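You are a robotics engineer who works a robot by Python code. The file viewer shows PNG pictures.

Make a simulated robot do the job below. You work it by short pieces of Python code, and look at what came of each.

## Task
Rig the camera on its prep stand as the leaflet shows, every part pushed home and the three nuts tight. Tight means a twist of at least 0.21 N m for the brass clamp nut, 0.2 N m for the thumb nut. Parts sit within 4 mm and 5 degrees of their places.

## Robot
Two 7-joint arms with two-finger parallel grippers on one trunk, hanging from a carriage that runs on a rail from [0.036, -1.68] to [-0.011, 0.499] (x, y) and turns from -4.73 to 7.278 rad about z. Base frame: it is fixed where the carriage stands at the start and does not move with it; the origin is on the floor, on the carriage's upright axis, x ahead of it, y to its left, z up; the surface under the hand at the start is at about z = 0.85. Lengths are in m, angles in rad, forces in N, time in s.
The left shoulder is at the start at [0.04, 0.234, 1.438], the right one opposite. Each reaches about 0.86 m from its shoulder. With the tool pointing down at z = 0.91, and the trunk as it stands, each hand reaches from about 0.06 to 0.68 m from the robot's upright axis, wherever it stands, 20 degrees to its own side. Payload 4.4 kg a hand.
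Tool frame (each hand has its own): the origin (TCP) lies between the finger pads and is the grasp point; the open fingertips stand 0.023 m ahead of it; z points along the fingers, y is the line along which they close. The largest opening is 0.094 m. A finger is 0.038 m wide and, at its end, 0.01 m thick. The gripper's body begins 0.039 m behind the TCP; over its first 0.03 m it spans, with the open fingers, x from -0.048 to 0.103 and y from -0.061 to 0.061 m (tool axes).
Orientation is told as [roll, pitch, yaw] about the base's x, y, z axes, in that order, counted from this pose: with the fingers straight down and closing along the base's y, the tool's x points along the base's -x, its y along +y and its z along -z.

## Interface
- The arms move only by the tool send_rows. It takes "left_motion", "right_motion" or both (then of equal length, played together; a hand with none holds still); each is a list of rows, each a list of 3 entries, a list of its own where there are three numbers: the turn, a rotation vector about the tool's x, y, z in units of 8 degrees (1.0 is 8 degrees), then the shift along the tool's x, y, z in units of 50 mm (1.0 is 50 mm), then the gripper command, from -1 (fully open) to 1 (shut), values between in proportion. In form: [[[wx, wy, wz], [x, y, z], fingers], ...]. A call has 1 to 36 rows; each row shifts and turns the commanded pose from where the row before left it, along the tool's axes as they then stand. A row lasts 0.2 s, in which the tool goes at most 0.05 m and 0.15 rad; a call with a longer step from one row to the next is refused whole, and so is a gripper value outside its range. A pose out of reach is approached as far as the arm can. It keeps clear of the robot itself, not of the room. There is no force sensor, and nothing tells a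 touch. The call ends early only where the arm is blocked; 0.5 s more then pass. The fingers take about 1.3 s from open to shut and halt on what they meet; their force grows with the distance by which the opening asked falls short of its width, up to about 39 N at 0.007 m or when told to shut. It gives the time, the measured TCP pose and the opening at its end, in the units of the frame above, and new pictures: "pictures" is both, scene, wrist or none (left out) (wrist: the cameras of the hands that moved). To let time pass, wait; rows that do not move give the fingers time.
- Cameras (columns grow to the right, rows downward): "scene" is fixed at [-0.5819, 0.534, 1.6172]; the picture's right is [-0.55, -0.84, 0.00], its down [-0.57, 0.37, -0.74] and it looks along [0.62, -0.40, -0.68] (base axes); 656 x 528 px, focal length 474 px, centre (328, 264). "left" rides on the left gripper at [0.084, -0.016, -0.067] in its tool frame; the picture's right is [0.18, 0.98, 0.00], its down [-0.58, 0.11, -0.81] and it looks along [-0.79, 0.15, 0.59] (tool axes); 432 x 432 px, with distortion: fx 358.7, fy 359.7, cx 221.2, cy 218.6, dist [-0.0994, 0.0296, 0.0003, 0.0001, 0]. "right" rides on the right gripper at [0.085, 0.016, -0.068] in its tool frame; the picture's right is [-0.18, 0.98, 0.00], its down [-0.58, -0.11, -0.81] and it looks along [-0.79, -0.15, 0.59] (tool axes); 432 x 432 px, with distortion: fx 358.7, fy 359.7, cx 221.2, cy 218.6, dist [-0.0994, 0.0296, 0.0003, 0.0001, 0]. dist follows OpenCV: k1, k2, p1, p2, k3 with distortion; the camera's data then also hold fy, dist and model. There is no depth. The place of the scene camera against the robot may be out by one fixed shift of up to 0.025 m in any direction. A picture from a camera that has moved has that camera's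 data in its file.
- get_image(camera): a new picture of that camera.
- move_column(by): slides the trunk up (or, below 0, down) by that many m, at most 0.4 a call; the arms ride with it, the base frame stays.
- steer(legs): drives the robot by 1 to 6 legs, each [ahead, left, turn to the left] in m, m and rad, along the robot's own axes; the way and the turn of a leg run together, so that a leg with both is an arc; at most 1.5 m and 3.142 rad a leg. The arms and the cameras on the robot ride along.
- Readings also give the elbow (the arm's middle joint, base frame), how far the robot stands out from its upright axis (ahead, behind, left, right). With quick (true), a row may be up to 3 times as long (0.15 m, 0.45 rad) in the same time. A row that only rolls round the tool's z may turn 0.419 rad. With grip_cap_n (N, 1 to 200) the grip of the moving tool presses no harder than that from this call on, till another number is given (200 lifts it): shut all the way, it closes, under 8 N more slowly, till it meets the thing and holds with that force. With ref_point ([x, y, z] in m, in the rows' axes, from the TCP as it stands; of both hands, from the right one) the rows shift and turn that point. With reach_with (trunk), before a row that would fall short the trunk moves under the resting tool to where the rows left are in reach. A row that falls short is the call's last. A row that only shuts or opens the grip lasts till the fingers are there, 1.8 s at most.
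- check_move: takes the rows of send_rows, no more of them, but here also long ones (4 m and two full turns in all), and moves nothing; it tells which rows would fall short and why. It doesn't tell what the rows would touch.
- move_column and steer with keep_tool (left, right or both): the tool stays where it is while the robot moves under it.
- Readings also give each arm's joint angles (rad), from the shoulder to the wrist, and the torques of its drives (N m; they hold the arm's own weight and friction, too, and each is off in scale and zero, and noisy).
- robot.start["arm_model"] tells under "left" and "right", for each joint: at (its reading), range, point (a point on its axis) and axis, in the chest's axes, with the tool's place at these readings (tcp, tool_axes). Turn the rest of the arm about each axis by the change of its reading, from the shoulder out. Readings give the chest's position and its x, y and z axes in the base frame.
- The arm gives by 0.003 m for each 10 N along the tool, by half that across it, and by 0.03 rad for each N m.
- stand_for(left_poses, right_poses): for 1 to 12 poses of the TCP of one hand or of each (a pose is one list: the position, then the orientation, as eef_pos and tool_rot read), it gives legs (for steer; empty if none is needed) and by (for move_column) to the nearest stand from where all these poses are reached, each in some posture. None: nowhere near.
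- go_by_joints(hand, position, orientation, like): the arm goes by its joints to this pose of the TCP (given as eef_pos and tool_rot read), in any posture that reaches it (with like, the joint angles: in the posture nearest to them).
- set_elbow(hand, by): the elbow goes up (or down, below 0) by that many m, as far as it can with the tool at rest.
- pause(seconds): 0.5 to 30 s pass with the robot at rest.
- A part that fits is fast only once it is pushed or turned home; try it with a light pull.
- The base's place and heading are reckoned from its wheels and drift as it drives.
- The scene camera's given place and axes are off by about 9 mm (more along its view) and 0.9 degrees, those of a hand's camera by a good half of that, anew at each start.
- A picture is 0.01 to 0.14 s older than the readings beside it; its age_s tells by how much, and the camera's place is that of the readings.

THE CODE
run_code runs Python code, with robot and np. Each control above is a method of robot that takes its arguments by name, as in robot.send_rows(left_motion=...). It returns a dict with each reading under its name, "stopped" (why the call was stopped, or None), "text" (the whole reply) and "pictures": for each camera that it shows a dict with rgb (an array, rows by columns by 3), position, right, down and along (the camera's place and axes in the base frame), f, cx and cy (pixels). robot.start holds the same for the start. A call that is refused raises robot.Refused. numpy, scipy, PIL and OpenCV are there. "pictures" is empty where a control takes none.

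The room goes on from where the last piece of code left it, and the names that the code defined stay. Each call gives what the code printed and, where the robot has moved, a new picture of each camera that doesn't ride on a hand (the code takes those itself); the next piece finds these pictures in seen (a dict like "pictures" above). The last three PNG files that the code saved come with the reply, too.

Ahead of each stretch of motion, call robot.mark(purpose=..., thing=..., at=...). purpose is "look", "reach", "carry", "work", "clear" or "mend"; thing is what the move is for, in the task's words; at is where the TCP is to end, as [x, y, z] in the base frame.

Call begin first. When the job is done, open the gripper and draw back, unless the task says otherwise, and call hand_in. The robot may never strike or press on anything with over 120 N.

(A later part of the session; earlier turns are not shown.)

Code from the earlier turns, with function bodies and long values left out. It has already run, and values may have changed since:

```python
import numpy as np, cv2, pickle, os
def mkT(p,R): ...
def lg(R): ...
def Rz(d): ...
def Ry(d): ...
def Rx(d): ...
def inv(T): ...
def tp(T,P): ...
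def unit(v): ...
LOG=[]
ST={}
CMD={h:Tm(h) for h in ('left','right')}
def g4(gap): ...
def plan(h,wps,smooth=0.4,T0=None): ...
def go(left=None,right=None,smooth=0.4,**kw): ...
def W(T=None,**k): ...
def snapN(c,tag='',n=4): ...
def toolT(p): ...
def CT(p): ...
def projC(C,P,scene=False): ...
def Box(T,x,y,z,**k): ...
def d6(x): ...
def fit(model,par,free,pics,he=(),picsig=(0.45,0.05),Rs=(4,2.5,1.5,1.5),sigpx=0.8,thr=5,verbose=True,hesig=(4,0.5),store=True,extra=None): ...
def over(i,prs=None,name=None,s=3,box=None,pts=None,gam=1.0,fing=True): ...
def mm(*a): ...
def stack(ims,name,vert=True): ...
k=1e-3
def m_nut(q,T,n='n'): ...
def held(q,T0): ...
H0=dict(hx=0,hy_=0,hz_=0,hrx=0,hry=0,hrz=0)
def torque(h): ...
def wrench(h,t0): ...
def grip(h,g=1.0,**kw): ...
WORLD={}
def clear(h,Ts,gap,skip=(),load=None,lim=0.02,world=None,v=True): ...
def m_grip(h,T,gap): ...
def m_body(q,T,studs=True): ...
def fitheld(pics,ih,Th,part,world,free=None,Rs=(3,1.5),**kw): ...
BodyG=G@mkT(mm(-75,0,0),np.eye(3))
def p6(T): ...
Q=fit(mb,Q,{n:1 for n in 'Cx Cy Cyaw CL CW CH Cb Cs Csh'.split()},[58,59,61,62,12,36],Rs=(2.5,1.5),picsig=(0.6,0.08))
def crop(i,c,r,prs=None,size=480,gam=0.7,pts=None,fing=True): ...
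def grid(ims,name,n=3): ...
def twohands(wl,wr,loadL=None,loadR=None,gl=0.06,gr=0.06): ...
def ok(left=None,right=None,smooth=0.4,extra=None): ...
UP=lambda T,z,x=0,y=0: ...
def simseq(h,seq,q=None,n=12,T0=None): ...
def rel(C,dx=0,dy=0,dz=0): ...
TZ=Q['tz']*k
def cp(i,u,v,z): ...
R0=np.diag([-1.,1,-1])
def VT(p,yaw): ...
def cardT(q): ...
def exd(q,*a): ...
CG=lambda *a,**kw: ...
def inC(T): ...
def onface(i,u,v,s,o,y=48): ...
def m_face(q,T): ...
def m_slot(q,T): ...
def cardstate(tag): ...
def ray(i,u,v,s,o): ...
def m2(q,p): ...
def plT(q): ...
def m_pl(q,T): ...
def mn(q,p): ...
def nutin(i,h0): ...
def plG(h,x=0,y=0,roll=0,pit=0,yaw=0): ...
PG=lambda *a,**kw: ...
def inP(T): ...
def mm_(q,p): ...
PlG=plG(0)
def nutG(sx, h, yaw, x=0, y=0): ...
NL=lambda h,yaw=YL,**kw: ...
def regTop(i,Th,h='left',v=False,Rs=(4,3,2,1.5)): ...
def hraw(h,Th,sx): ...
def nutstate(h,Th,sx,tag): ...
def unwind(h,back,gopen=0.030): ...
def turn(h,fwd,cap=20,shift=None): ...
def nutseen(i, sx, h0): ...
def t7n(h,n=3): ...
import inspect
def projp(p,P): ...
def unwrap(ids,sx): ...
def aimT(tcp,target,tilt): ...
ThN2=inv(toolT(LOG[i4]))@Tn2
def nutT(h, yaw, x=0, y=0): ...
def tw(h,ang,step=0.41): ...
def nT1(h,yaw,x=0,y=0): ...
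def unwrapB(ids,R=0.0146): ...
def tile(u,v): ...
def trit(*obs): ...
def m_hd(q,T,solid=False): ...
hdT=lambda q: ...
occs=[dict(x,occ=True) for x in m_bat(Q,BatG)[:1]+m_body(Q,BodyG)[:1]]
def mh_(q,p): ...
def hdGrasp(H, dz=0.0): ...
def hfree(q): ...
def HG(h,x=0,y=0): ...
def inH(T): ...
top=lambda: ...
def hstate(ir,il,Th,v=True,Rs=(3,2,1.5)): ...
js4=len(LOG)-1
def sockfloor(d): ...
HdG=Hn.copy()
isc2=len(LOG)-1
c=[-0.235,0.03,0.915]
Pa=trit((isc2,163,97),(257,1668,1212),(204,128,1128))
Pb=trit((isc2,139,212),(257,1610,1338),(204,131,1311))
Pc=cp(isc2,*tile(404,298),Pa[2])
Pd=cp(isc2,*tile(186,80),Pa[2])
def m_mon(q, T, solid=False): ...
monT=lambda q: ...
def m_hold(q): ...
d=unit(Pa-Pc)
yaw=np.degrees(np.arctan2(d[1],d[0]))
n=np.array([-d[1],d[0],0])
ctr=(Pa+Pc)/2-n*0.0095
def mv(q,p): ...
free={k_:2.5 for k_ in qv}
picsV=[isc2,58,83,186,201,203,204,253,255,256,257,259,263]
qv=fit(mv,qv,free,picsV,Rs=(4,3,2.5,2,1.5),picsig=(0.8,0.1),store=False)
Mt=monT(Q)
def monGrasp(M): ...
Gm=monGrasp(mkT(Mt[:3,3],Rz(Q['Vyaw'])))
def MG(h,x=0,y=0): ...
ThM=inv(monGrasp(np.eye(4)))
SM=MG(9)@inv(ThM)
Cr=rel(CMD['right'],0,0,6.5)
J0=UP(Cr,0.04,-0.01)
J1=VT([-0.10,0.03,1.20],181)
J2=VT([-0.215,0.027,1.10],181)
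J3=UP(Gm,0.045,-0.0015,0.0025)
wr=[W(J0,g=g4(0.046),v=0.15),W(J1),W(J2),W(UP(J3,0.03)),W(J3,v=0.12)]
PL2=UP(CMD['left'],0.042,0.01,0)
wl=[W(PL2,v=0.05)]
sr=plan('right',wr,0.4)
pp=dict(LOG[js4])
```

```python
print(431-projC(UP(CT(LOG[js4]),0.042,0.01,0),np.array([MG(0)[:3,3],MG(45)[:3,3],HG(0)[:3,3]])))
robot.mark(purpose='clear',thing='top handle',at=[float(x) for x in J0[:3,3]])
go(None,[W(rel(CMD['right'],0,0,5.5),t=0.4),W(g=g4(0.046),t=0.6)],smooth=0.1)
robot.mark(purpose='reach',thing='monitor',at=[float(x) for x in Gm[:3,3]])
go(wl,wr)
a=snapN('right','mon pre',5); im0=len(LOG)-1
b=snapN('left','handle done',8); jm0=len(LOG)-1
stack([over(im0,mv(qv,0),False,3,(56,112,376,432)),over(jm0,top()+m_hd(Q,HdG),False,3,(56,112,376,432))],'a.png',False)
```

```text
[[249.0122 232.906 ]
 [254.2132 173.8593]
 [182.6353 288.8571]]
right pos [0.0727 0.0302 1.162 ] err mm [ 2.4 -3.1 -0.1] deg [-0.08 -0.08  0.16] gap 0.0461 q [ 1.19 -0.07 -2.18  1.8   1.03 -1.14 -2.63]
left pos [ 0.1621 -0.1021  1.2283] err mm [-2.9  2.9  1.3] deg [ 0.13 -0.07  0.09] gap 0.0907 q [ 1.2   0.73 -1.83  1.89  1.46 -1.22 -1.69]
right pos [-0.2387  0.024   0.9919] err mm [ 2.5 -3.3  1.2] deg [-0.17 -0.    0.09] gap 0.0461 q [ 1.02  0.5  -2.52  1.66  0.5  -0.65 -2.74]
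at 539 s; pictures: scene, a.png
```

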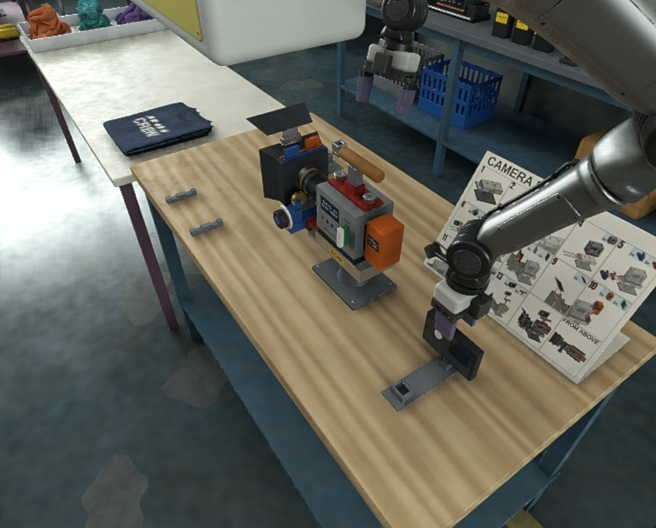

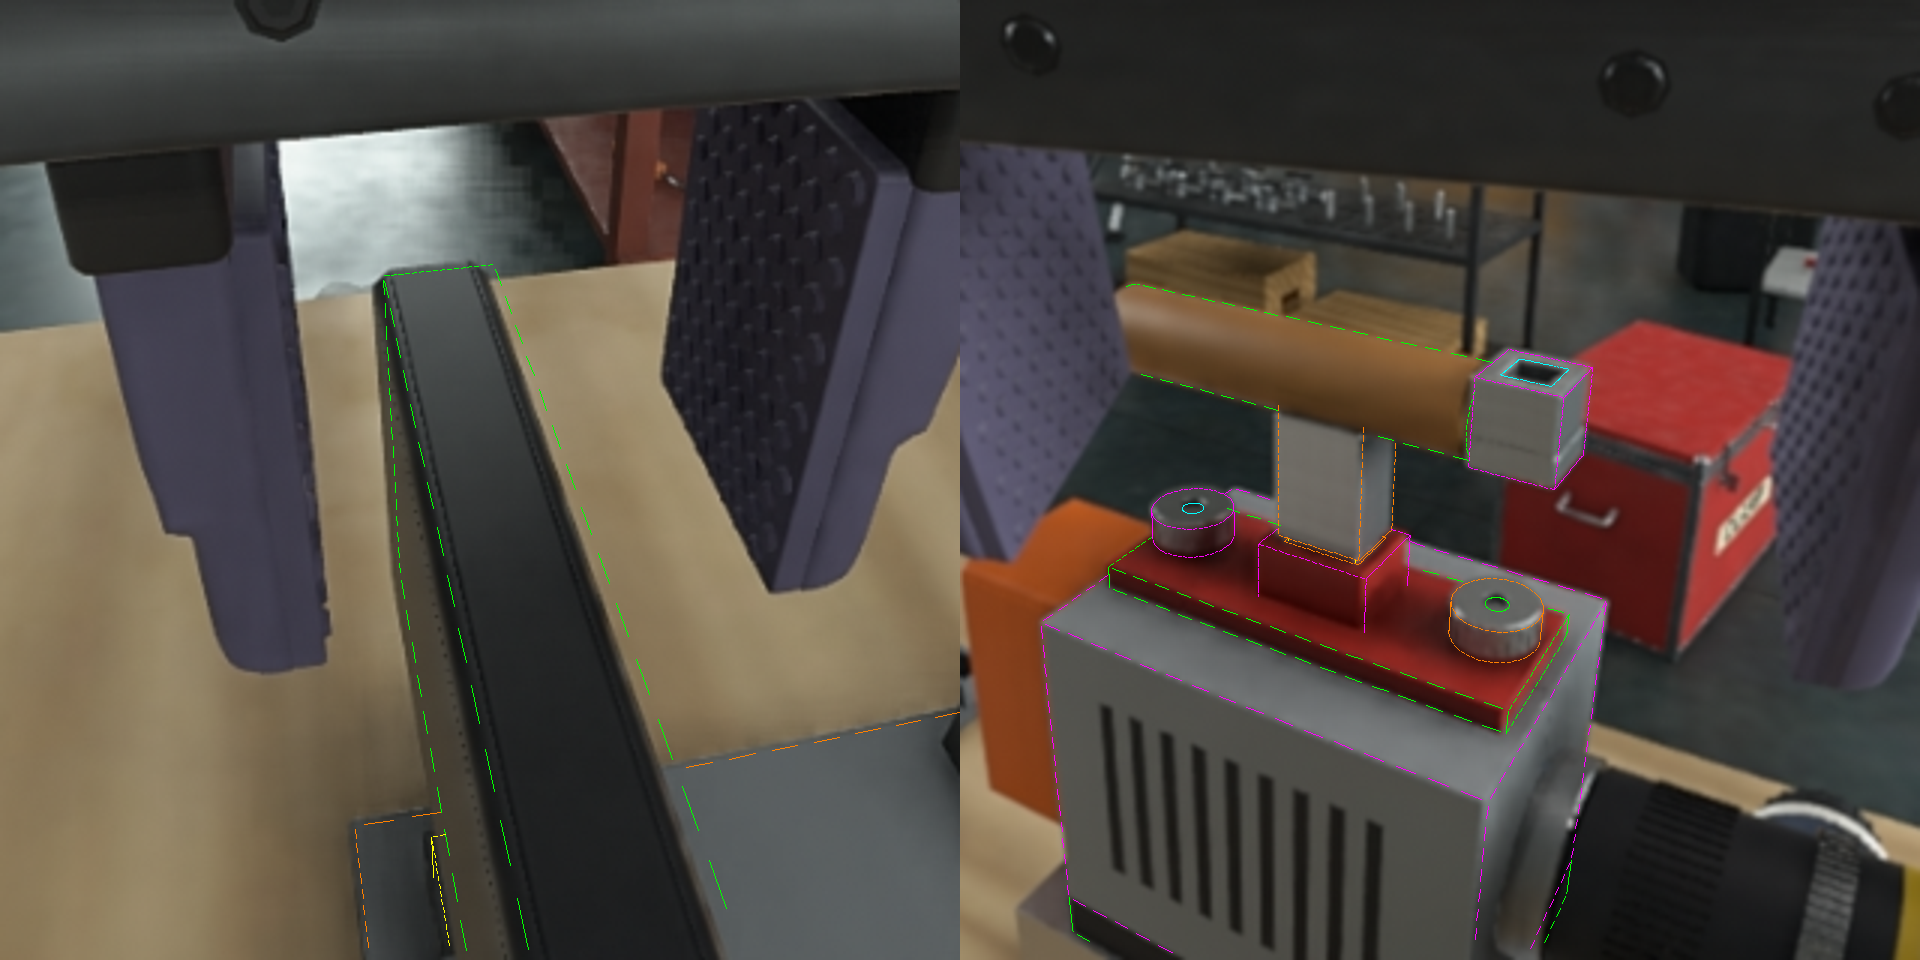

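```python
def mv(q,p):
    o=m_mon(q,monT(q))+m_hold(q)
    if p and 250<p['id']<281: o+=occs+[dict(x,occ=True) for x in m_nut(Q,p['Tt']@ThN2,'m')[:1]]
    return o
free={k_:0.8 for k_ in qv}; free.update(Vrx=1.2,Vry=0.5,Vox=0.3,Voy=0.2,Vz=0.3,VtL=0.01,VnL=0.01,VnW=0.01,Vp1=3)
qv=fit(mv,qv,free,[im0,58,83,186,201,203,204,253,255,256,257],Rs=(5,4,3,2,1.5),picsig=(0.6,0.08),store=False)
Q.update(qv)
qq=fit(lambda q,p:m_mon({**Q,**q},monT({**Q,**q})),{k_:qv[k_] for k_ in('Vx','Vy','Vyaw')},dict(Vx=1,Vy=1,Vyaw=0.5),[im0],Rs=(3,2,1.5),picsig=(0.01,0.001),store=False)
Mt=monT({**Q,**qq}); Gm=monGrasp(Mt); print(p6(Gm)); OFFr=inv(toolT(LOG[im0]))@CMD['right']
print(np.round((inv(Gm)@toolT(LOG[im0]))[:3,3]*1e3,2))
over(im0,m_mon(Q,Mt),False,4,(100,192,340,432)).save('a.png')
```

```text
Vx=-240.05(0.30) Vy=24.15(0.27) Vz=3.21(0.17) Vyaw=1.27(0.09) Vrx=-0.26(0.11) Vry=-0.05(0.20) Vox=-0.34(0.24) Voy=-0.08(0.15) VL=127.34(0.58) VT=19.08(0.13) Vz0=27.50(0.21) Vz1=104.96(0.32) VnL=11.60(0.01) VnW=11.60(0.01) VtH=16.44(0.31) VtL=11.60(0.01) VhL=22.78(0.31) VhW=22.55(0.25) VhH=19.51(0.21) VpW=49.60(0.29) Vp0=25.10(0.17) Vp1=134.59(0.45)
 pic 295 n 128 med 0.15 dpose mm [ 0.49  0.99 -0.45] deg [ 0.03 -0.02 -0.02]
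 pic 58 n 128 med 0.41 dpose mm [0.04 0.15 0.02] deg [ 0.    0.   -0.03]
 pic 83 n 51 med 0.14 dpose mm [-0.13 -0.18  0.36] deg [-0.01  0.04  0.02]
 pic 186 n 126 med 0.29 dpose mm [ 0.53 -0.88  0.19] deg [-0.03 -0.03 -0.03]
 pic 201 n 204 med 0.24 dpose mm [ 0.03 -0.23  0.07] deg [-0.01 -0.    0.01]
 pic 203 n 181 med 0.3 dpose mm [-0.14  0.1   0.65] deg [-0.01  0.02 -0.01]
 pic 204 n 72 med 0.17 dpose mm [-0.36  0.05  0.31] deg [-0.02  0.04 -0.02]
 pic 253 n 38 med 0.26 dpose mm [-0.04  0.26  0.12] deg [ 0.01  0.01 -0.02]
 pic 255 n 36 med 0.1 dpose mm [-0.15  0.64  0.13] deg [ 0.04  0.02 -0.05]
 pic 256 n 26 med 0.07 dpose mm [ 0.01  0.06 -0.03] deg [ 0. -0. -0.]
 pic 257 n 113 med 0.15 dpose mm [-0.09 -0.59  0.25] deg [-0.02  0.03  0.05]
Vx=-241.17(0.30) Vy=23.20(0.06) Vyaw=1.34(0.09)
 pic 295 n 67 med 0.17 dpose mm [ 0.  0. -0.] deg [ 0. -0. -0.]
[-0.24126568318365, 0.023619031483269288, 0.9459840487018518, 0.004567395888226855, 0.0008871515042168099, -3.1181155260984026]
[  2.45  -0.54 -46.12]
at 539 s; pictures: a.png
```

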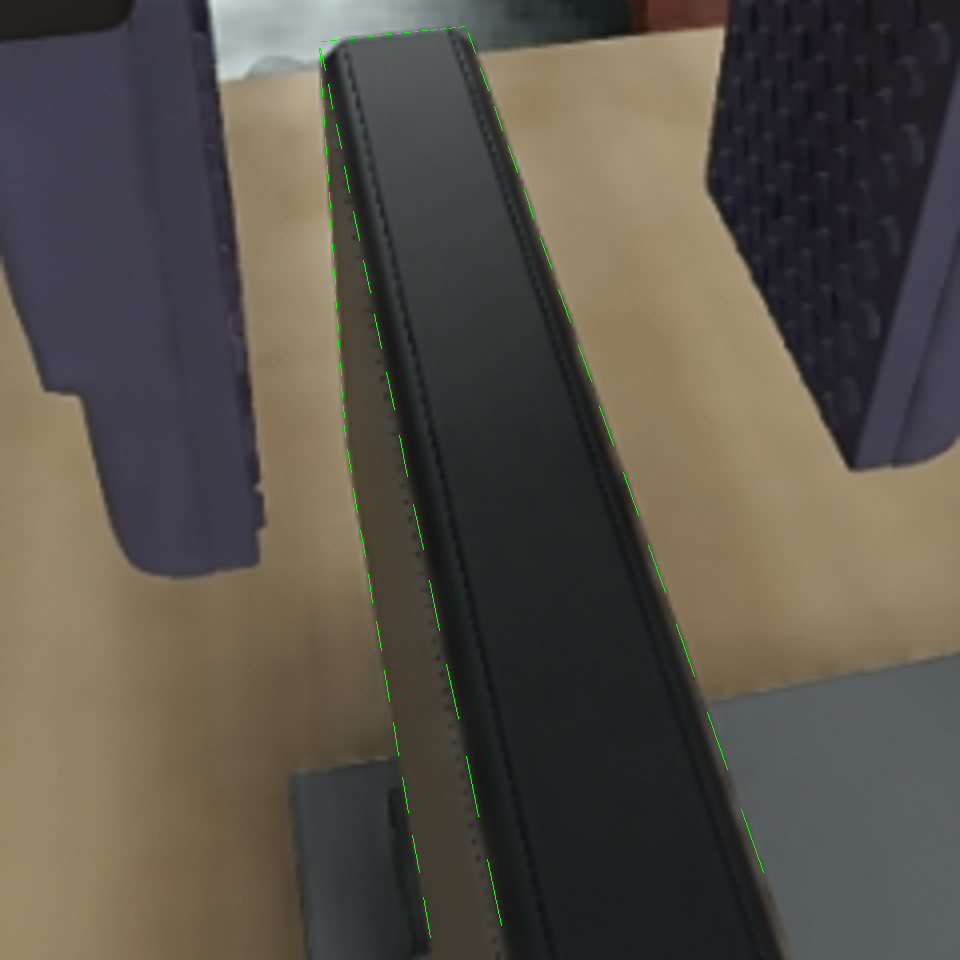

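```python
Gm=monGrasp(mkT(Mt[:3,3],Rz(qq['Vyaw'])))@mkT(mm(0,-0.6,0),np.eye(3))
go(None,[W(UP(Gm@OFFr,0,0.0008,-0.0005),g=g4(0.034),v=0.06)])
a=snapN('right','mon around',4); im1=len(LOG)-1
qq=fit(lambda q,p:m_mon({**Q,**q},monT({**Q,**q})),qq,dict(Vx=1,Vy=1,Vyaw=0.3),[im1],Rs=(4,3,2,1.5),picsig=(0.01,0.001),store=False)
Mt=monT({**Q,**qq}); X=inv(toolT(LOG[im1]))@monGrasp(Mt); print('grasp in tool',np.round(X[:3,3]*1e3,2),np.round(np.degrees(lg(X[:3,:3])),2))
over(im1,m_mon(Q,Mt)+m_hold(Q),False,3,(56,112,376,432)).save('a.png')
```

```text
right pos [-0.2411  0.0229  0.946 ] err mm [ 1.7 -3.2  1.4] deg [-0.35  0.03 -0.04] gap 0.0341 q [ 0.92  0.44 -2.5   1.46  0.52 -0.56 -2.77]
Vx=-241.02(0.12) Vy=23.10(0.06) Vyaw=0.93(0.07)
 pic 297 n 46 med 0.26 dpose mm [-0.  0.  0.] deg [-0. -0.  0.]
grasp in tool [ 0.34 -0.5  -0.02] [-0.15  0.05  0.25]
at 540 s; pictures: scene, a.png
```

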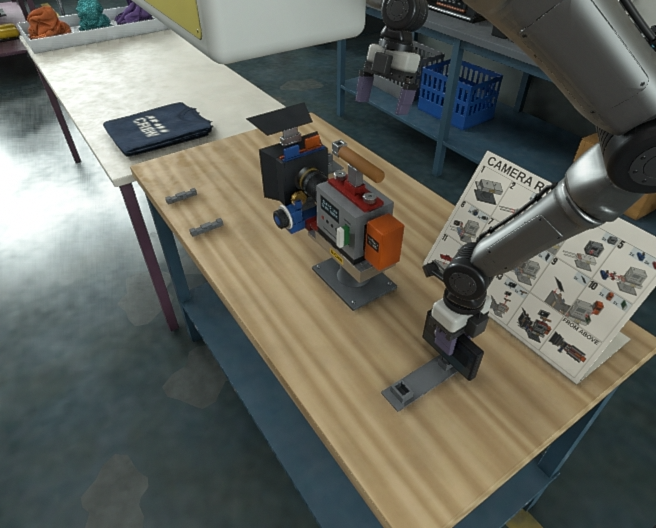

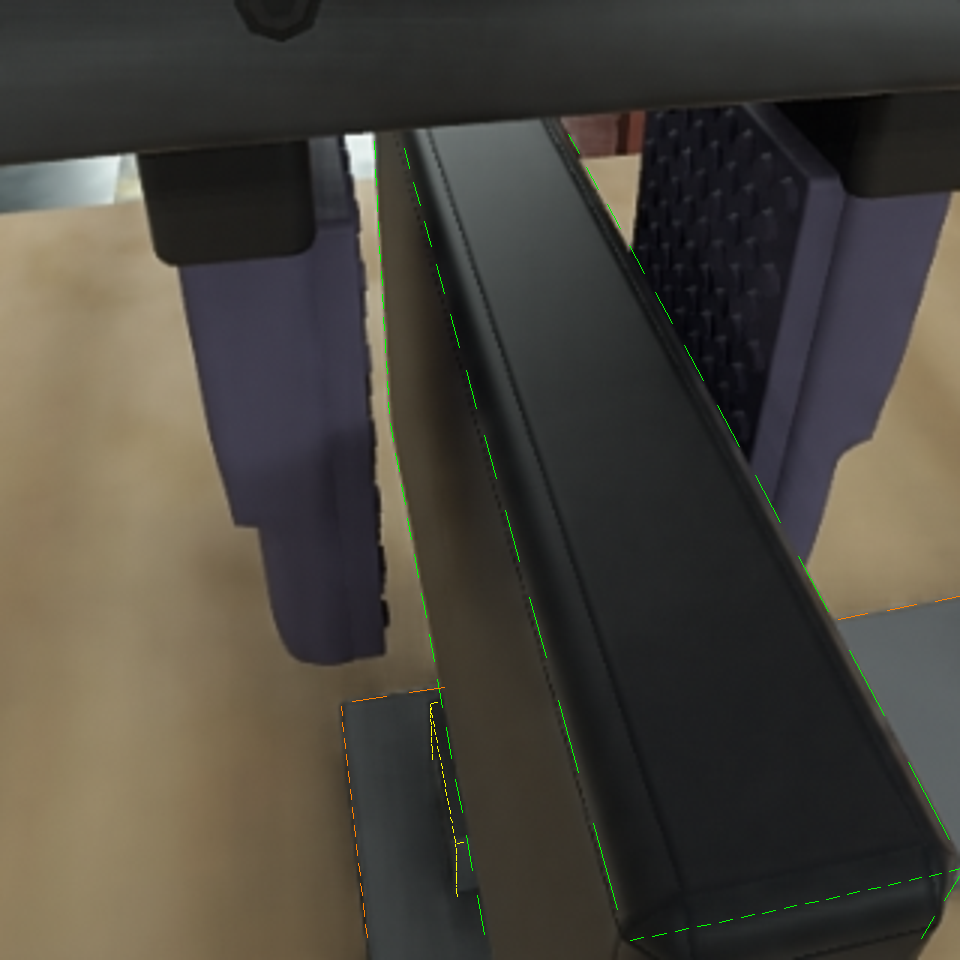

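```python
grip('right',1.0,grip_cap_n=30)
a=snapN('right','mon grip',5); im2=len(LOG)-1
ThM=inv(toolT(LOG[im2]))@Mt
ThM=fitheld([im2],im2,ThM,lambda T:m_mon(Q,T),[],free=dict(hx=1,hy_=1,hz_=0.3,hrx=.6,hry=0.3,hrz=0.5),Rs=(5,3,2,1.5),picsig=(0.01,0.001),store=False)
print(np.round(ThM[:3,3]*1e3,2),np.round(np.degrees(lg((inv(monGrasp(np.eye(4)))[:3,:3]).T@ThM[:3,:3])),2))
over(im2,m_mon(Q,toolT(LOG[im2])@ThM)+m_hold(Q),False,3,(56,112,376,432)).save('a.png')
# the handle as it stands now, from the left camera
def hq(q): return HdG@d6([q['x'],q['y'],q['z'],q['rx'],q['ry'],q['rz']])
qz=fit(lambda q,p:m_hd(Q,hq(q))+top(),dict(x=0,y=0,z=0,rx=0,ry=0,rz=0),dict(x=.4,y=.3,z=.4,rx=.6,ry=.8,rz=.6),[jm0],Rs=(3,2,1.5),picsig=(0.9,0.1))
HdG2=hq(qz); print(inH(HdG2))
SM=MG(10)@inv(ThM); SMc=UP(SM,0,-0.002,0.003)
c0=CMD['right']
K1=UP(c0,0.028); K2=VT([-0.225,0.02,1.06],181); K3=VT([-0.165,0.01,1.21],181); K4=VT([-0.05,0.025,1.305],181); K5=UP(SMc,0.022,-0.03)
wr=[W(K1,v=0.06),W(K2),W(K3),W(K4),W(K5),W(SMc,v=0.07)]
print(ok(None,wr,extra=[UP(SMc,-0.035)]))
sr=plan('right',wr,0.4); print(len(sr))
clear('right',[t for t,g in sr][3:],0.02,lim=0.05,skip=('monitor',),load=m_mon(Q,ThM))
twohands(None,wr,gl=0.09,gr=0.02,loadR=m_mon(Q,ThM))
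```

```text
right gap 0.0201
hx=0.49(0.46) hy_=-0.02(0.24) hz_=0.10(0.24) hrx=0.34(0.15) hry=-0.02(0.23) hrz=0.12(0.18)
 pic 298 n 24 med 0.17 dpose mm [ 0. -0.  0.] deg [-0.  0. -0.]
[ 1.06  0.38 92.81] [ 0.08 -0.06 -0.12]
x=0.02(0.26) y=-0.14(0.27) z=-0.06(0.25) rx=0.41(0.38) ry=-0.03(0.16) rz=0.06(0.32)
 pic 296 n 953 med 0.44 dpose mm [ 0.61  0.7  -0.55] deg [-0.07 -0.02  0.04]
(array([  0.15,  -0.36, -16.61]), array([ 0.14, -0.14, -0.11]))
(True, 'every row is in reach')
21
  clear: LOAD/handle 10.0, LOAD/holder 35.9
hands apart [100, 100, 100, 100, 100, 100, 100, 100, 100, 100, 100, 100, 100, 100, 93.6, 85.4, 82.0, 74.5, 68.5, 64.3, 62.8]
at 541 s; pictures: scene, a.png
```

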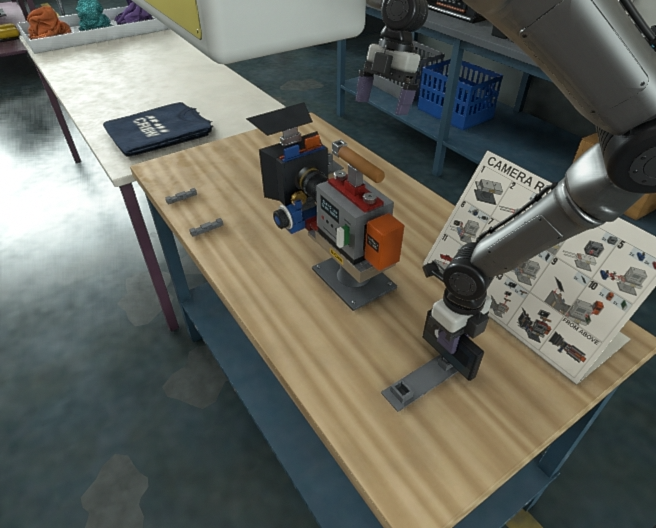

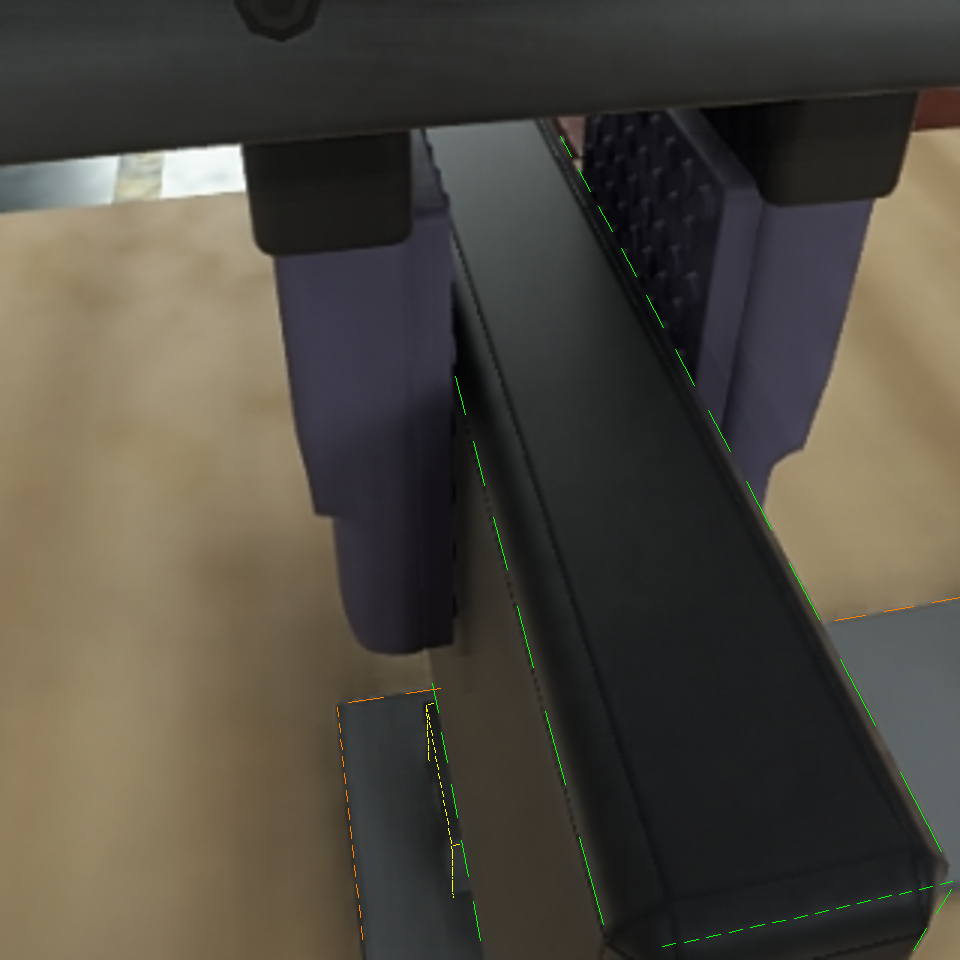

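```python
robot.mark(purpose='carry',thing='monitor',at=[float(x) for x in (MG(-16)@inv(ThM))[:3,3]])
t0=torque('right')
go(None,[W(K1,v=0.05)],smooth=0.2)
print(wrench('right',t0),ST['right_finger_gap'])
a=snapN('right','mon up',4); im3=len(LOG)-1
sc=snapN('scene','mon up',4); isc3=len(LOG)-1
stack([over(im3,m_mon(Q,toolT(LOG[im3])@ThM)+m_hold(Q),False,3,(56,112,376,432)),crop(isc3,[-0.24,0.05,0.91],0.12,None,size=960)],'a.png',False)
```

```text
right pos [-0.2405  0.0225  0.9753] err mm [ 2.3 -3.6  2.7] deg [-0.35  0.03 -0.16] gap 0.02 q [ 0.98  0.48 -2.51  1.58  0.52 -0.61 -2.75]
[ 1.92 -0.21  9.75 -0.06  0.38 -0.01] 0.02
at 543 s; pictures: scene, a.png
```

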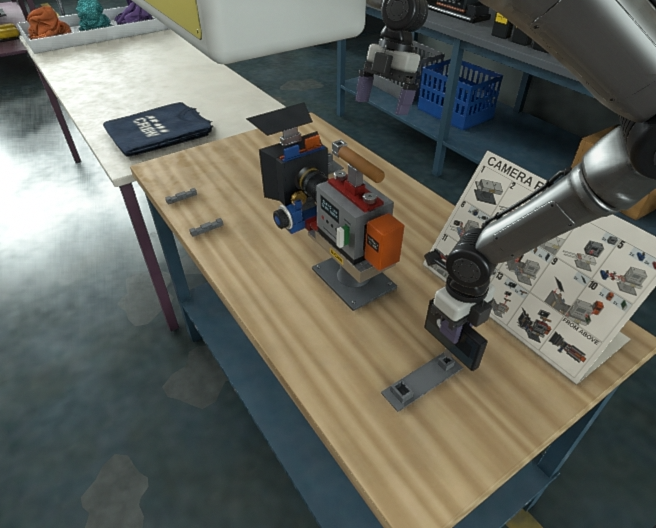

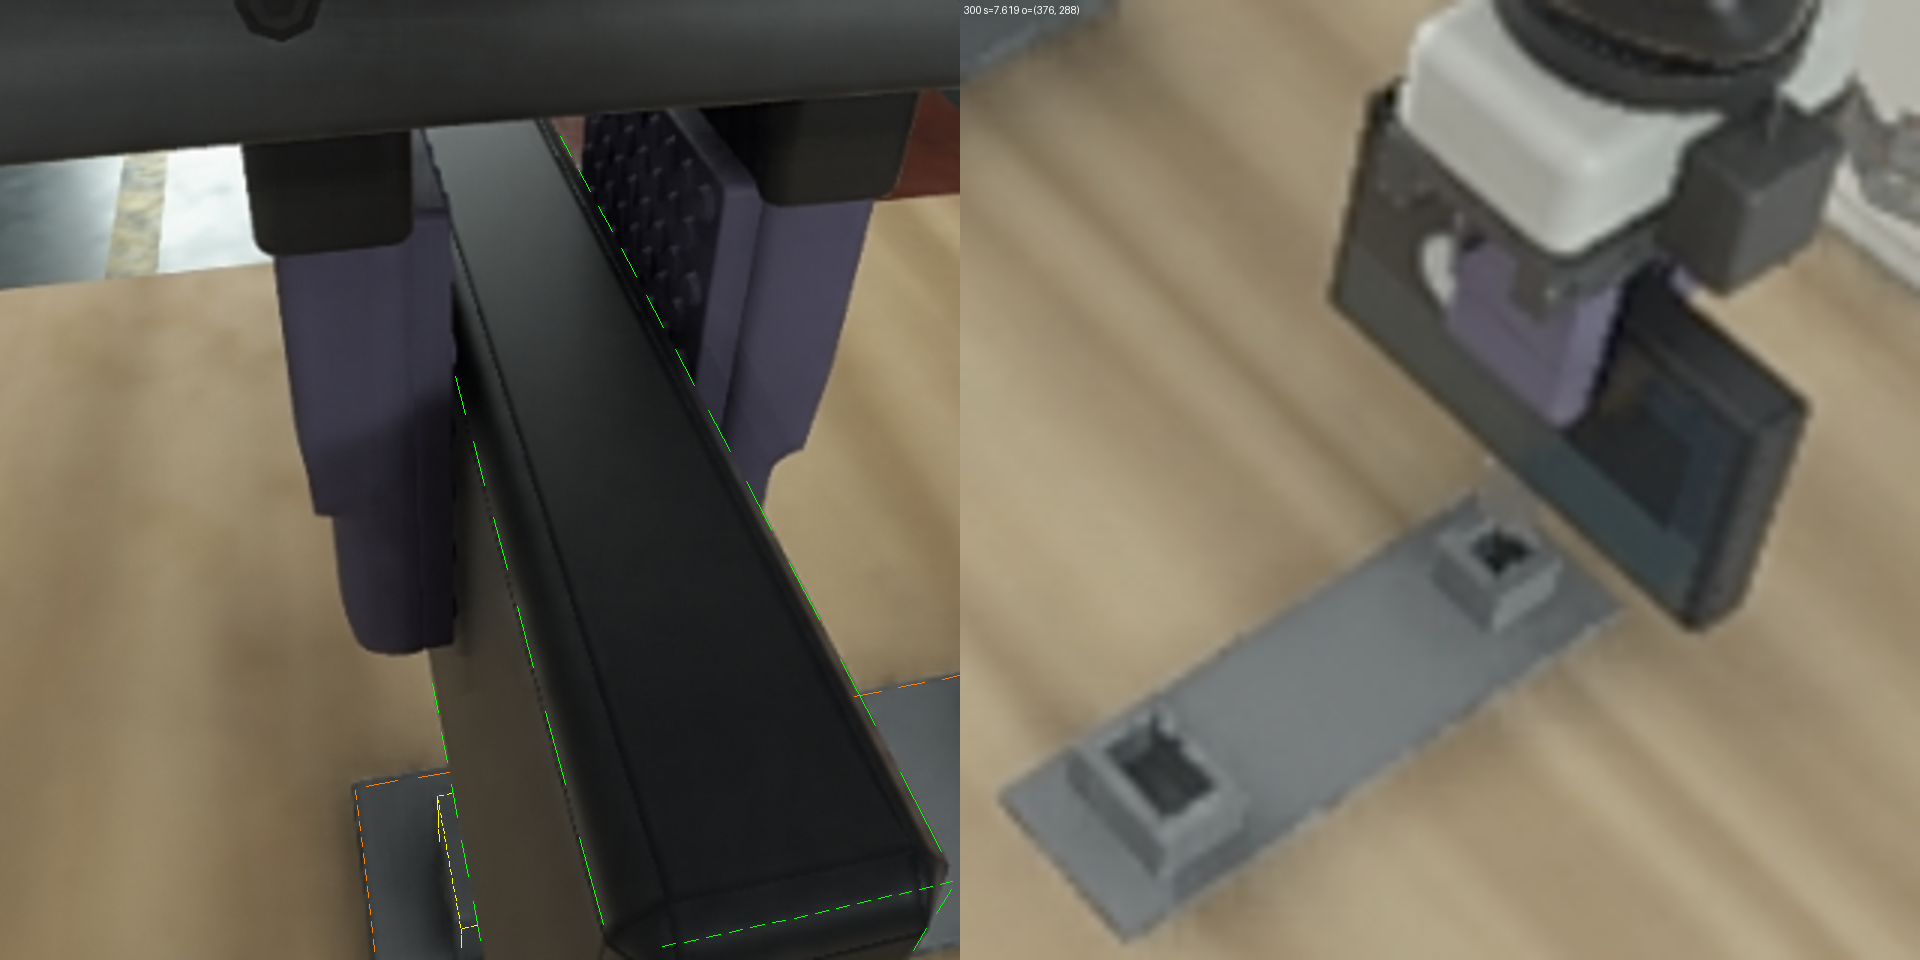

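```python
HdG=HdG2; WORLD['handle']=m_hd(Q,HdG,True)
SM=MG(10)@inv(ThM); SMc=UP(SM,0,-0.0018,0.003); K5=UP(SMc,0.022,-0.03)
go(None,[W(K2),W(K3),W(K4),W(K5),W(SMc,v=0.07)])
t0=torque('right')
a=snapN('right','mon stage',5); iv1=len(LOG)-1
b=snapN('left','mon stage',8); jv1=len(LOG)-1
def inM(T):
    X=inv(MG(0))@T; return np.round(X[:3,3]*1e3,2),np.round(np.degrees(lg(X[:3,:3])),2)
Mn=toolT(LOG[iv1])@ThM; print(inM(Mn))
pr=top()+m_hd(Q,HdG)+m_mon(Q,Mn)
stack([over(iv1,pr,False,3,(56,112,376,432)),over(jv1,pr,False,5,(150,150,342,342))],'a.png',False)
```

```text
right pos [0.1294 0.03   1.2757] err mm [ 2.2 -4.7 -1.7] deg [ 0.03 -0.06 -0.07] gap 0.02 q [ 1.43 -0.2  -2.02  1.89  1.29 -1.22 -2.56]
(array([-0.34, -1.53,  8.14]), array([ 0.06, -0.04, -0.18]))
at 547 s; pictures: scene, a.png
```

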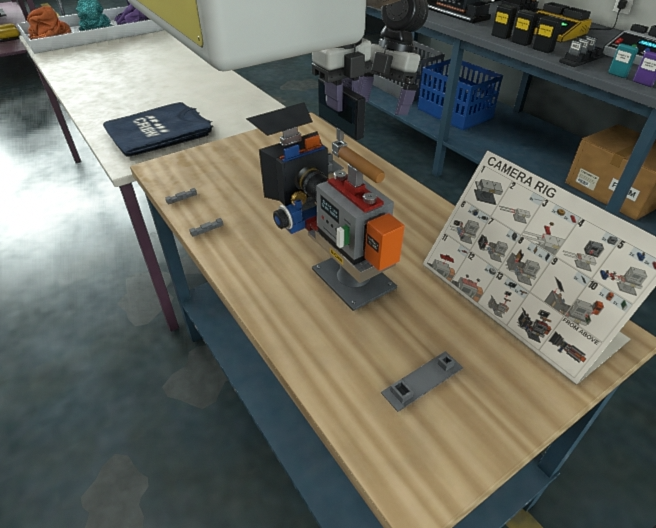

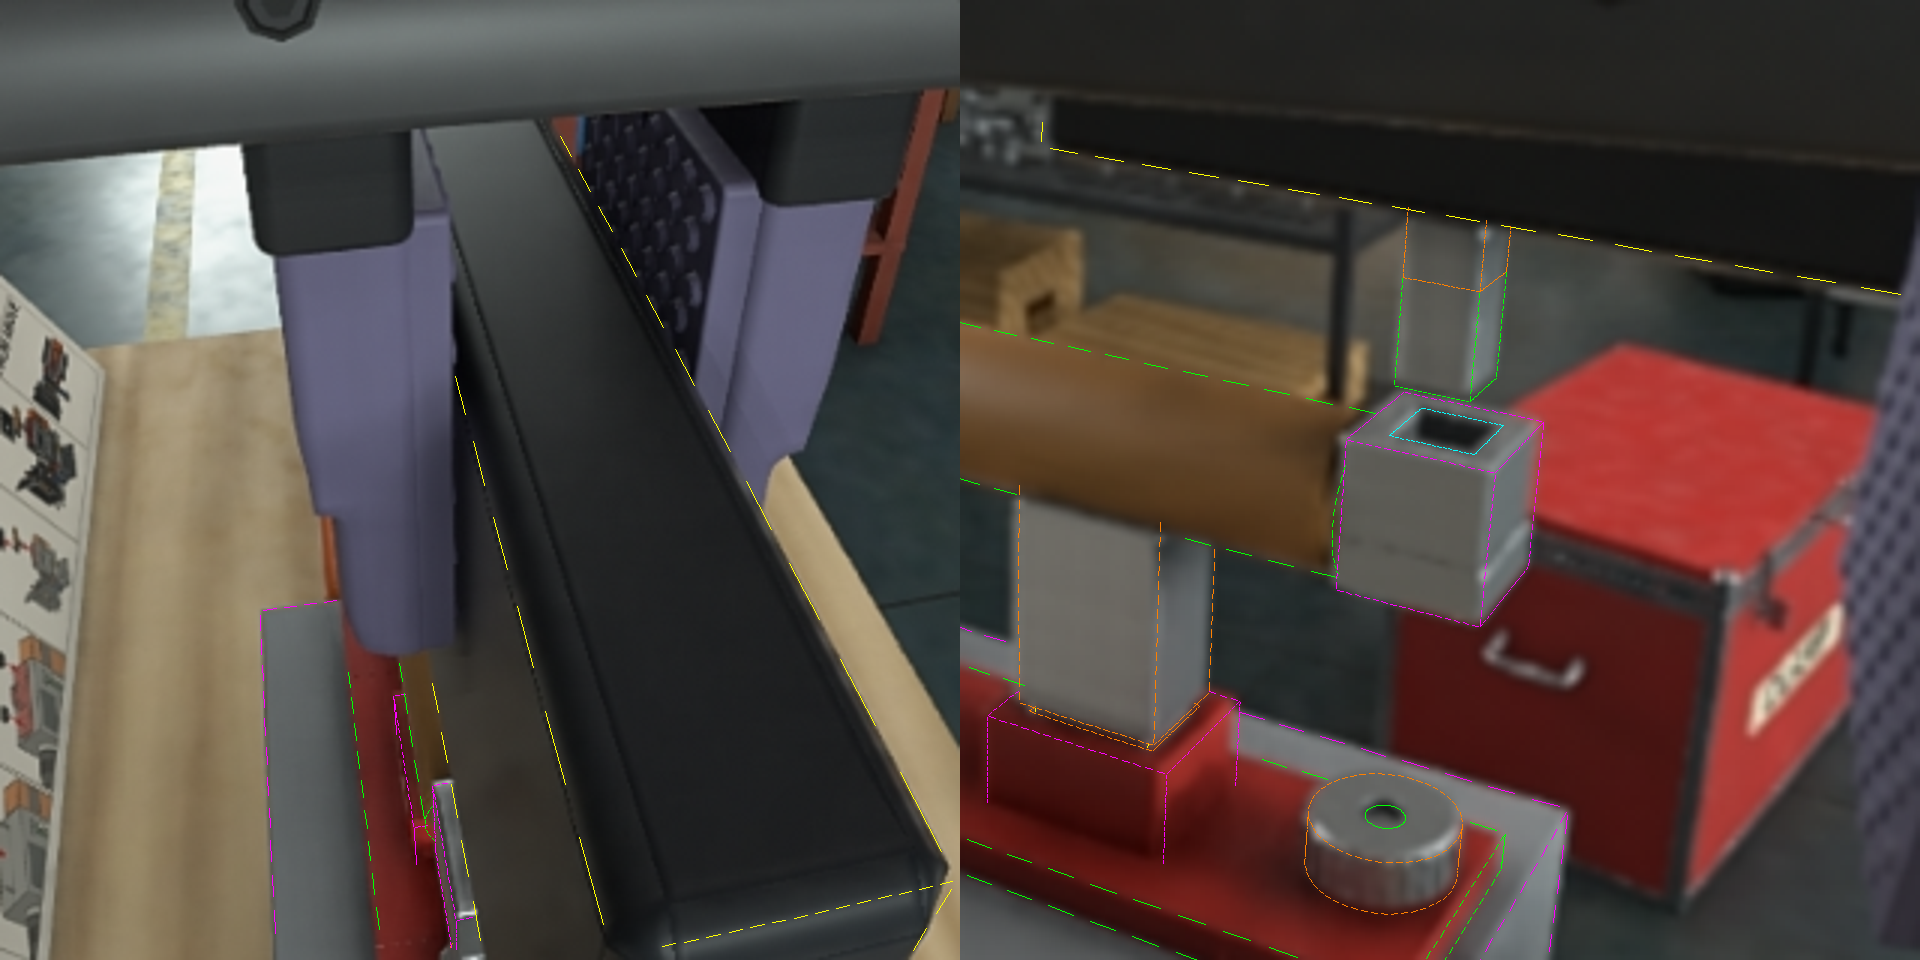

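```python
Q['VT']=20.0; Q['Vox']=0; Q['Voy']=0; ThM[1,3]=0.0
def m_mon2(q,T):
    o=m_mon(q,T); g=lambda n:q['V'+n]*k
    return [o[0],Box(T,(-g('tL')/2,g('tL')/2),(-g('tL')/2,g('tL')/2),(0,g('z0')),skip=('+z',))]
def mstate(ir,il,Th,v=True,Rs=(3,2,1.5)):
    def m(q,p):
        Tt=p['all'][ir]
        return m_mon2({**Q,**q},Tt@held(q,Th))+m_hd(Q,HdG)+m_pl(Q,PlG)[:1]+m_body(Q,BodyG)[:1]+[dict(x,occ=True) for x in WORLD['nut1'][:1]+WORLD['nut2'][:1]+m_pl(Q,PlG)[1:2]]
    q=fit(m,{**H0,'VtL':Q['VtL'],'Vz0':Q['Vz0']},dict(hx=.6,hy_=.25,hz_=.6,hrx=.2,hry=.3,hrz=.2,VtL=0.4,Vz0=0.6),[ir,il],Rs=Rs,picsig=(0.9,0.1),verbose=v)
    T=held(q,Th); Mn=toolT(LOG[ir])@T; print('monitor',inM(Mn)); return T,Mn,q
ThM,Mn,q_=mstate(iv1,jv1,ThM); Q['VtL']=q_['VtL']; Q['Vz0']=q_['Vz0']
pr=top()+m_hd(Q,HdG)+m_mon2(Q,Mn)
stack([over(iv1,pr,False,8,(150,312,270,432)),over(jv1,pr,False,10,(200,185,296,281))],'a.png',False)
```

```text
hx=0.11(0.32) hy_=0.02(0.18) hz_=-0.14(0.39) hrx=0.10(0.12) hry=0.01(0.14) hrz=-0.06(0.16) VtL=11.56(0.24) Vz0=27.78(0.35)
 pic 301 n 96 med 0.22 dpose mm [-0.12  0.11 -0.29] deg [ 0.04 -0.01 -0.03]
 pic 302 n 565 med 0.34 dpose mm [ 0.67  0.48 -0.22] deg [-0.01 -0.07  0.02]
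monitor (array([-0.33, -0.96,  7.71]), array([ 0.19, -0.03, -0.27]))
at 547 s; pictures: a.png
```

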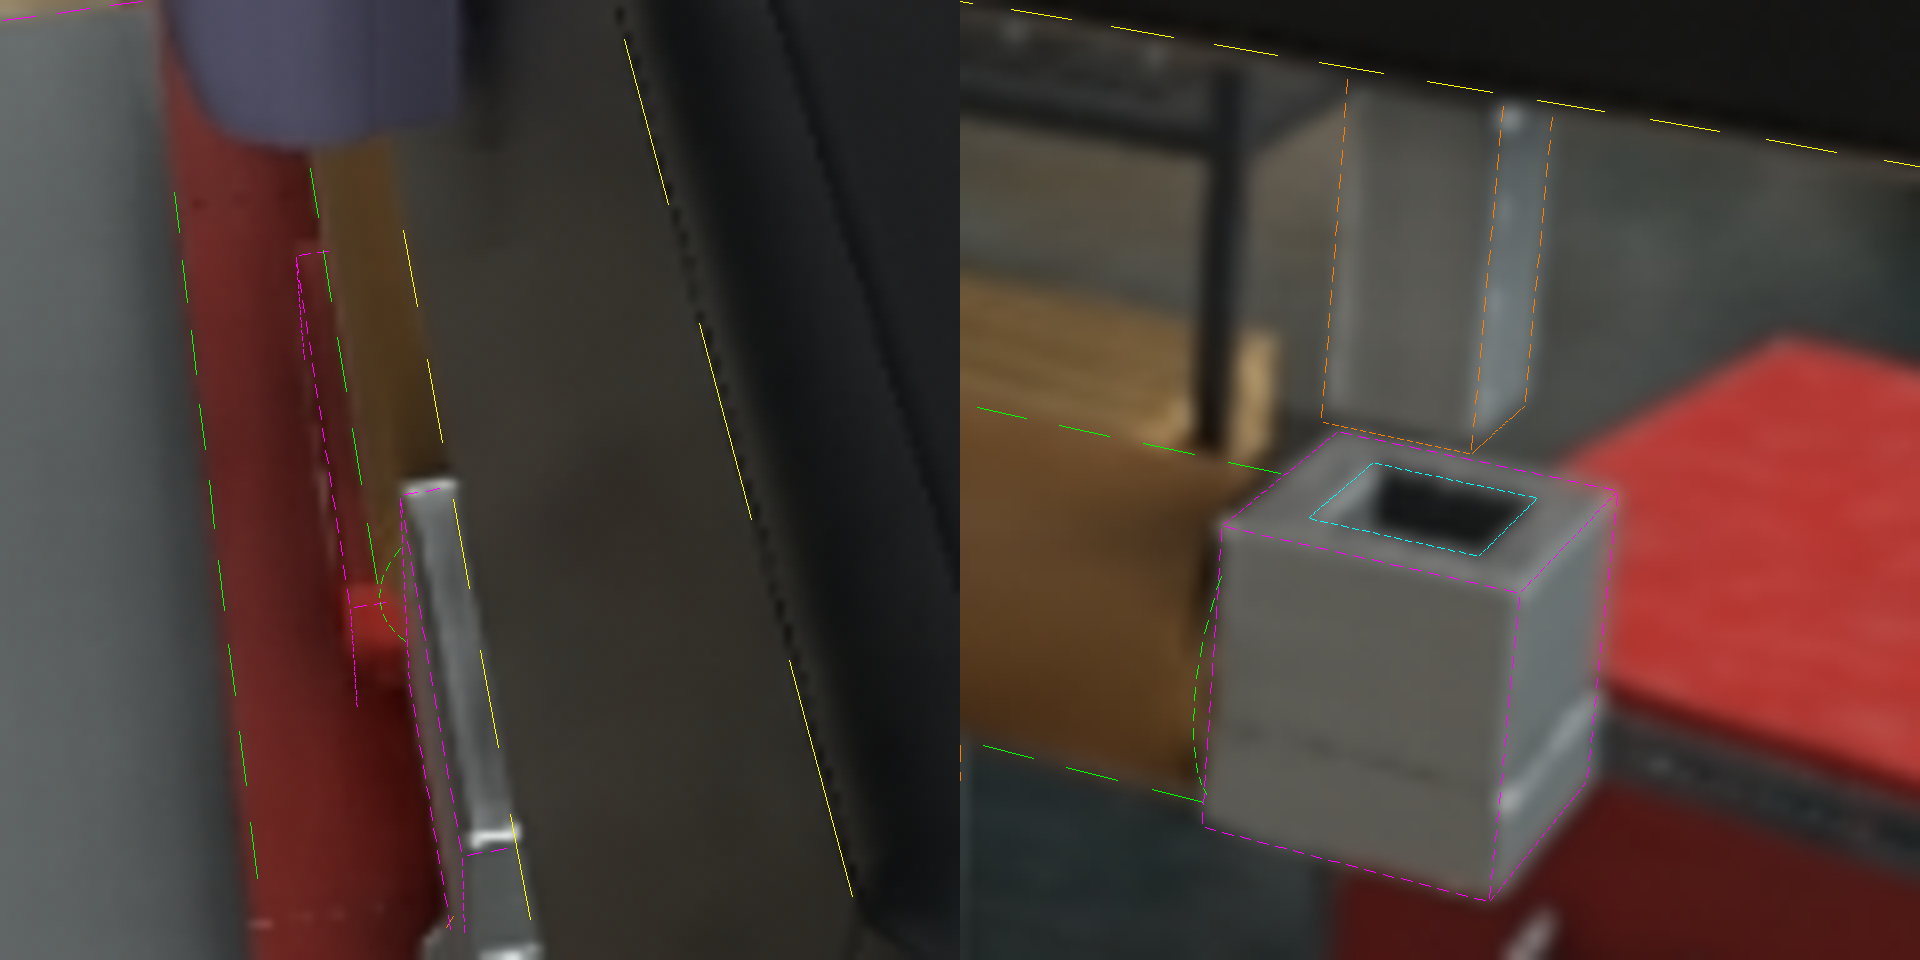

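```python
C=rel(CMD['right'],0.4,0.7,-5.7)
go(None,[W(C,t=0.6)],smooth=0.2)
t0=torque('right')
a=snapN('right','mon near',5); iv2=len(LOG)-1
b=snapN('left','mon near',8); jv2=len(LOG)-1
ThM2,Mn,q_=mstate(iv2,jv2,ThM)
pr=top()+m_hd(Q,HdG)+m_mon2(Q,Mn)
stack([over(iv2,pr,False,8,(150,312,270,432)),over(jv2,pr,False,10,(200,185,296,281))],'a.png',False)
```

```text
right pos [0.1299 0.0337 1.2709] err mm [ 2.4 -1.7 -0.8] deg [ 0.03 -0.06 -0.07] gap 0.02 q [ 1.42 -0.21 -2.03  1.88  1.28 -1.22 -2.56]
hx=0.09(0.29) hy_=0.04(0.17) hz_=0.11(0.36) hrx=0.05(0.12) hry=-0.01(0.12) hrz=0.02(0.16) VtL=11.58(0.24) Vz0=27.63(0.35)
 pic 303 n 127 med 0.28 dpose mm [ 0.03 -0.71  0.12] deg [ 0.01 -0.02 -0.01]
 pic 304 n 541 med 0.35 dpose mm [ 0.69  0.31 -0.11] deg [-0.01 -0.07  0.02]
monitor (array([0.63, 1.41, 3.39]), array([ 0.22, -0.02, -0.22]))
at 548 s; pictures: scene, a.png
```

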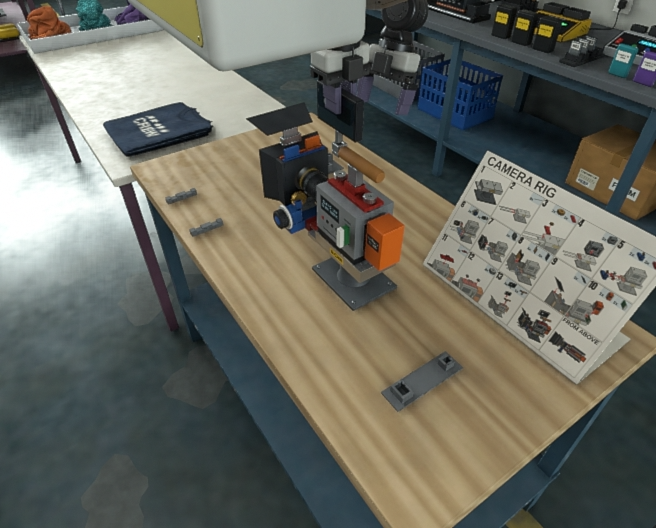

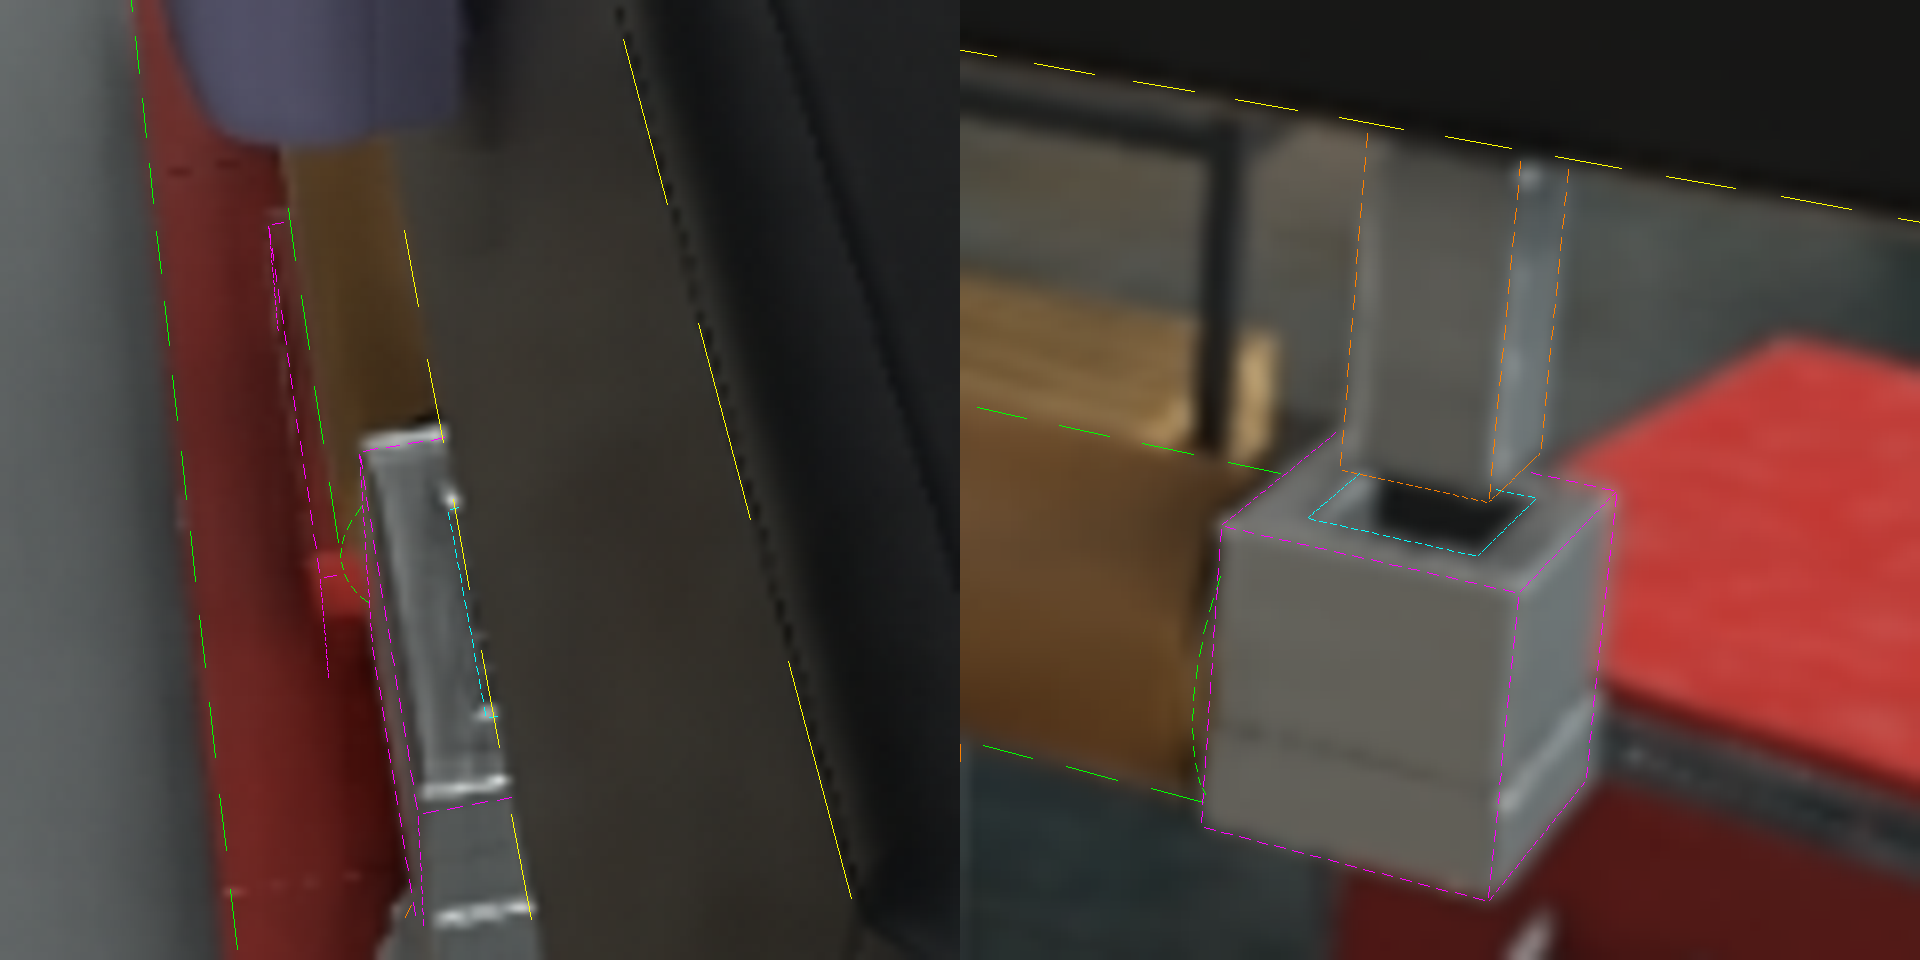

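```python
C1=rel(CMD['right'],-0.5,-1.0,-1.8); C2=rel(C1,0,0,-5.2)
go(None,[W(C1,t=0.4),W(C2,t=0.6)],smooth=0.1)
print('wrench',wrench('right',t0))
a=snapN('right','mon dip',4); iv3=len(LOG)-1
b=snapN('left','mon dip',6); jv3=len(LOG)-1
ThM3,Mn,q_=mstate(iv3,jv3,ThM)
pr=top()+m_hd(Q,HdG)+m_mon2(Q,Mn)
stack([over(iv3,pr,False,8,(150,312,270,432)),over(jv3,pr,False,10,(200,185,296,281))],'a.png',False)
```

```text
right pos [0.1285 0.0328 1.2652] err mm [ 1.4 -1.6  0.5] deg [ 0.03 -0.   -0.07] gap 0.02 q [ 1.41 -0.21 -2.04  1.87  1.28 -1.21 -2.56]
wrench [-4.09  1.94  0.86 -0.2  -0.69  0.04]
hx=0.04(0.32) hy_=0.02(0.18) hz_=-0.11(0.39) hrx=0.05(0.12) hry=-0.02(0.14) hrz=0.02(0.17) VtL=11.59(0.27) Vz0=27.86(0.47)
 pic 305 n 117 med 0.64 dpose mm [0.16 0.21 0.02] deg [-0.03 -0.02  0.04]
 pic 306 n 493 med 0.37 dpose mm [ 0.72  0.36 -0.13] deg [-0.01 -0.06  0.02]
monitor (array([-0.26,  1.47, -2.22]), array([ 0.17, -0.03, -0.16]))
at 550 s; pictures: scene, a.png
```

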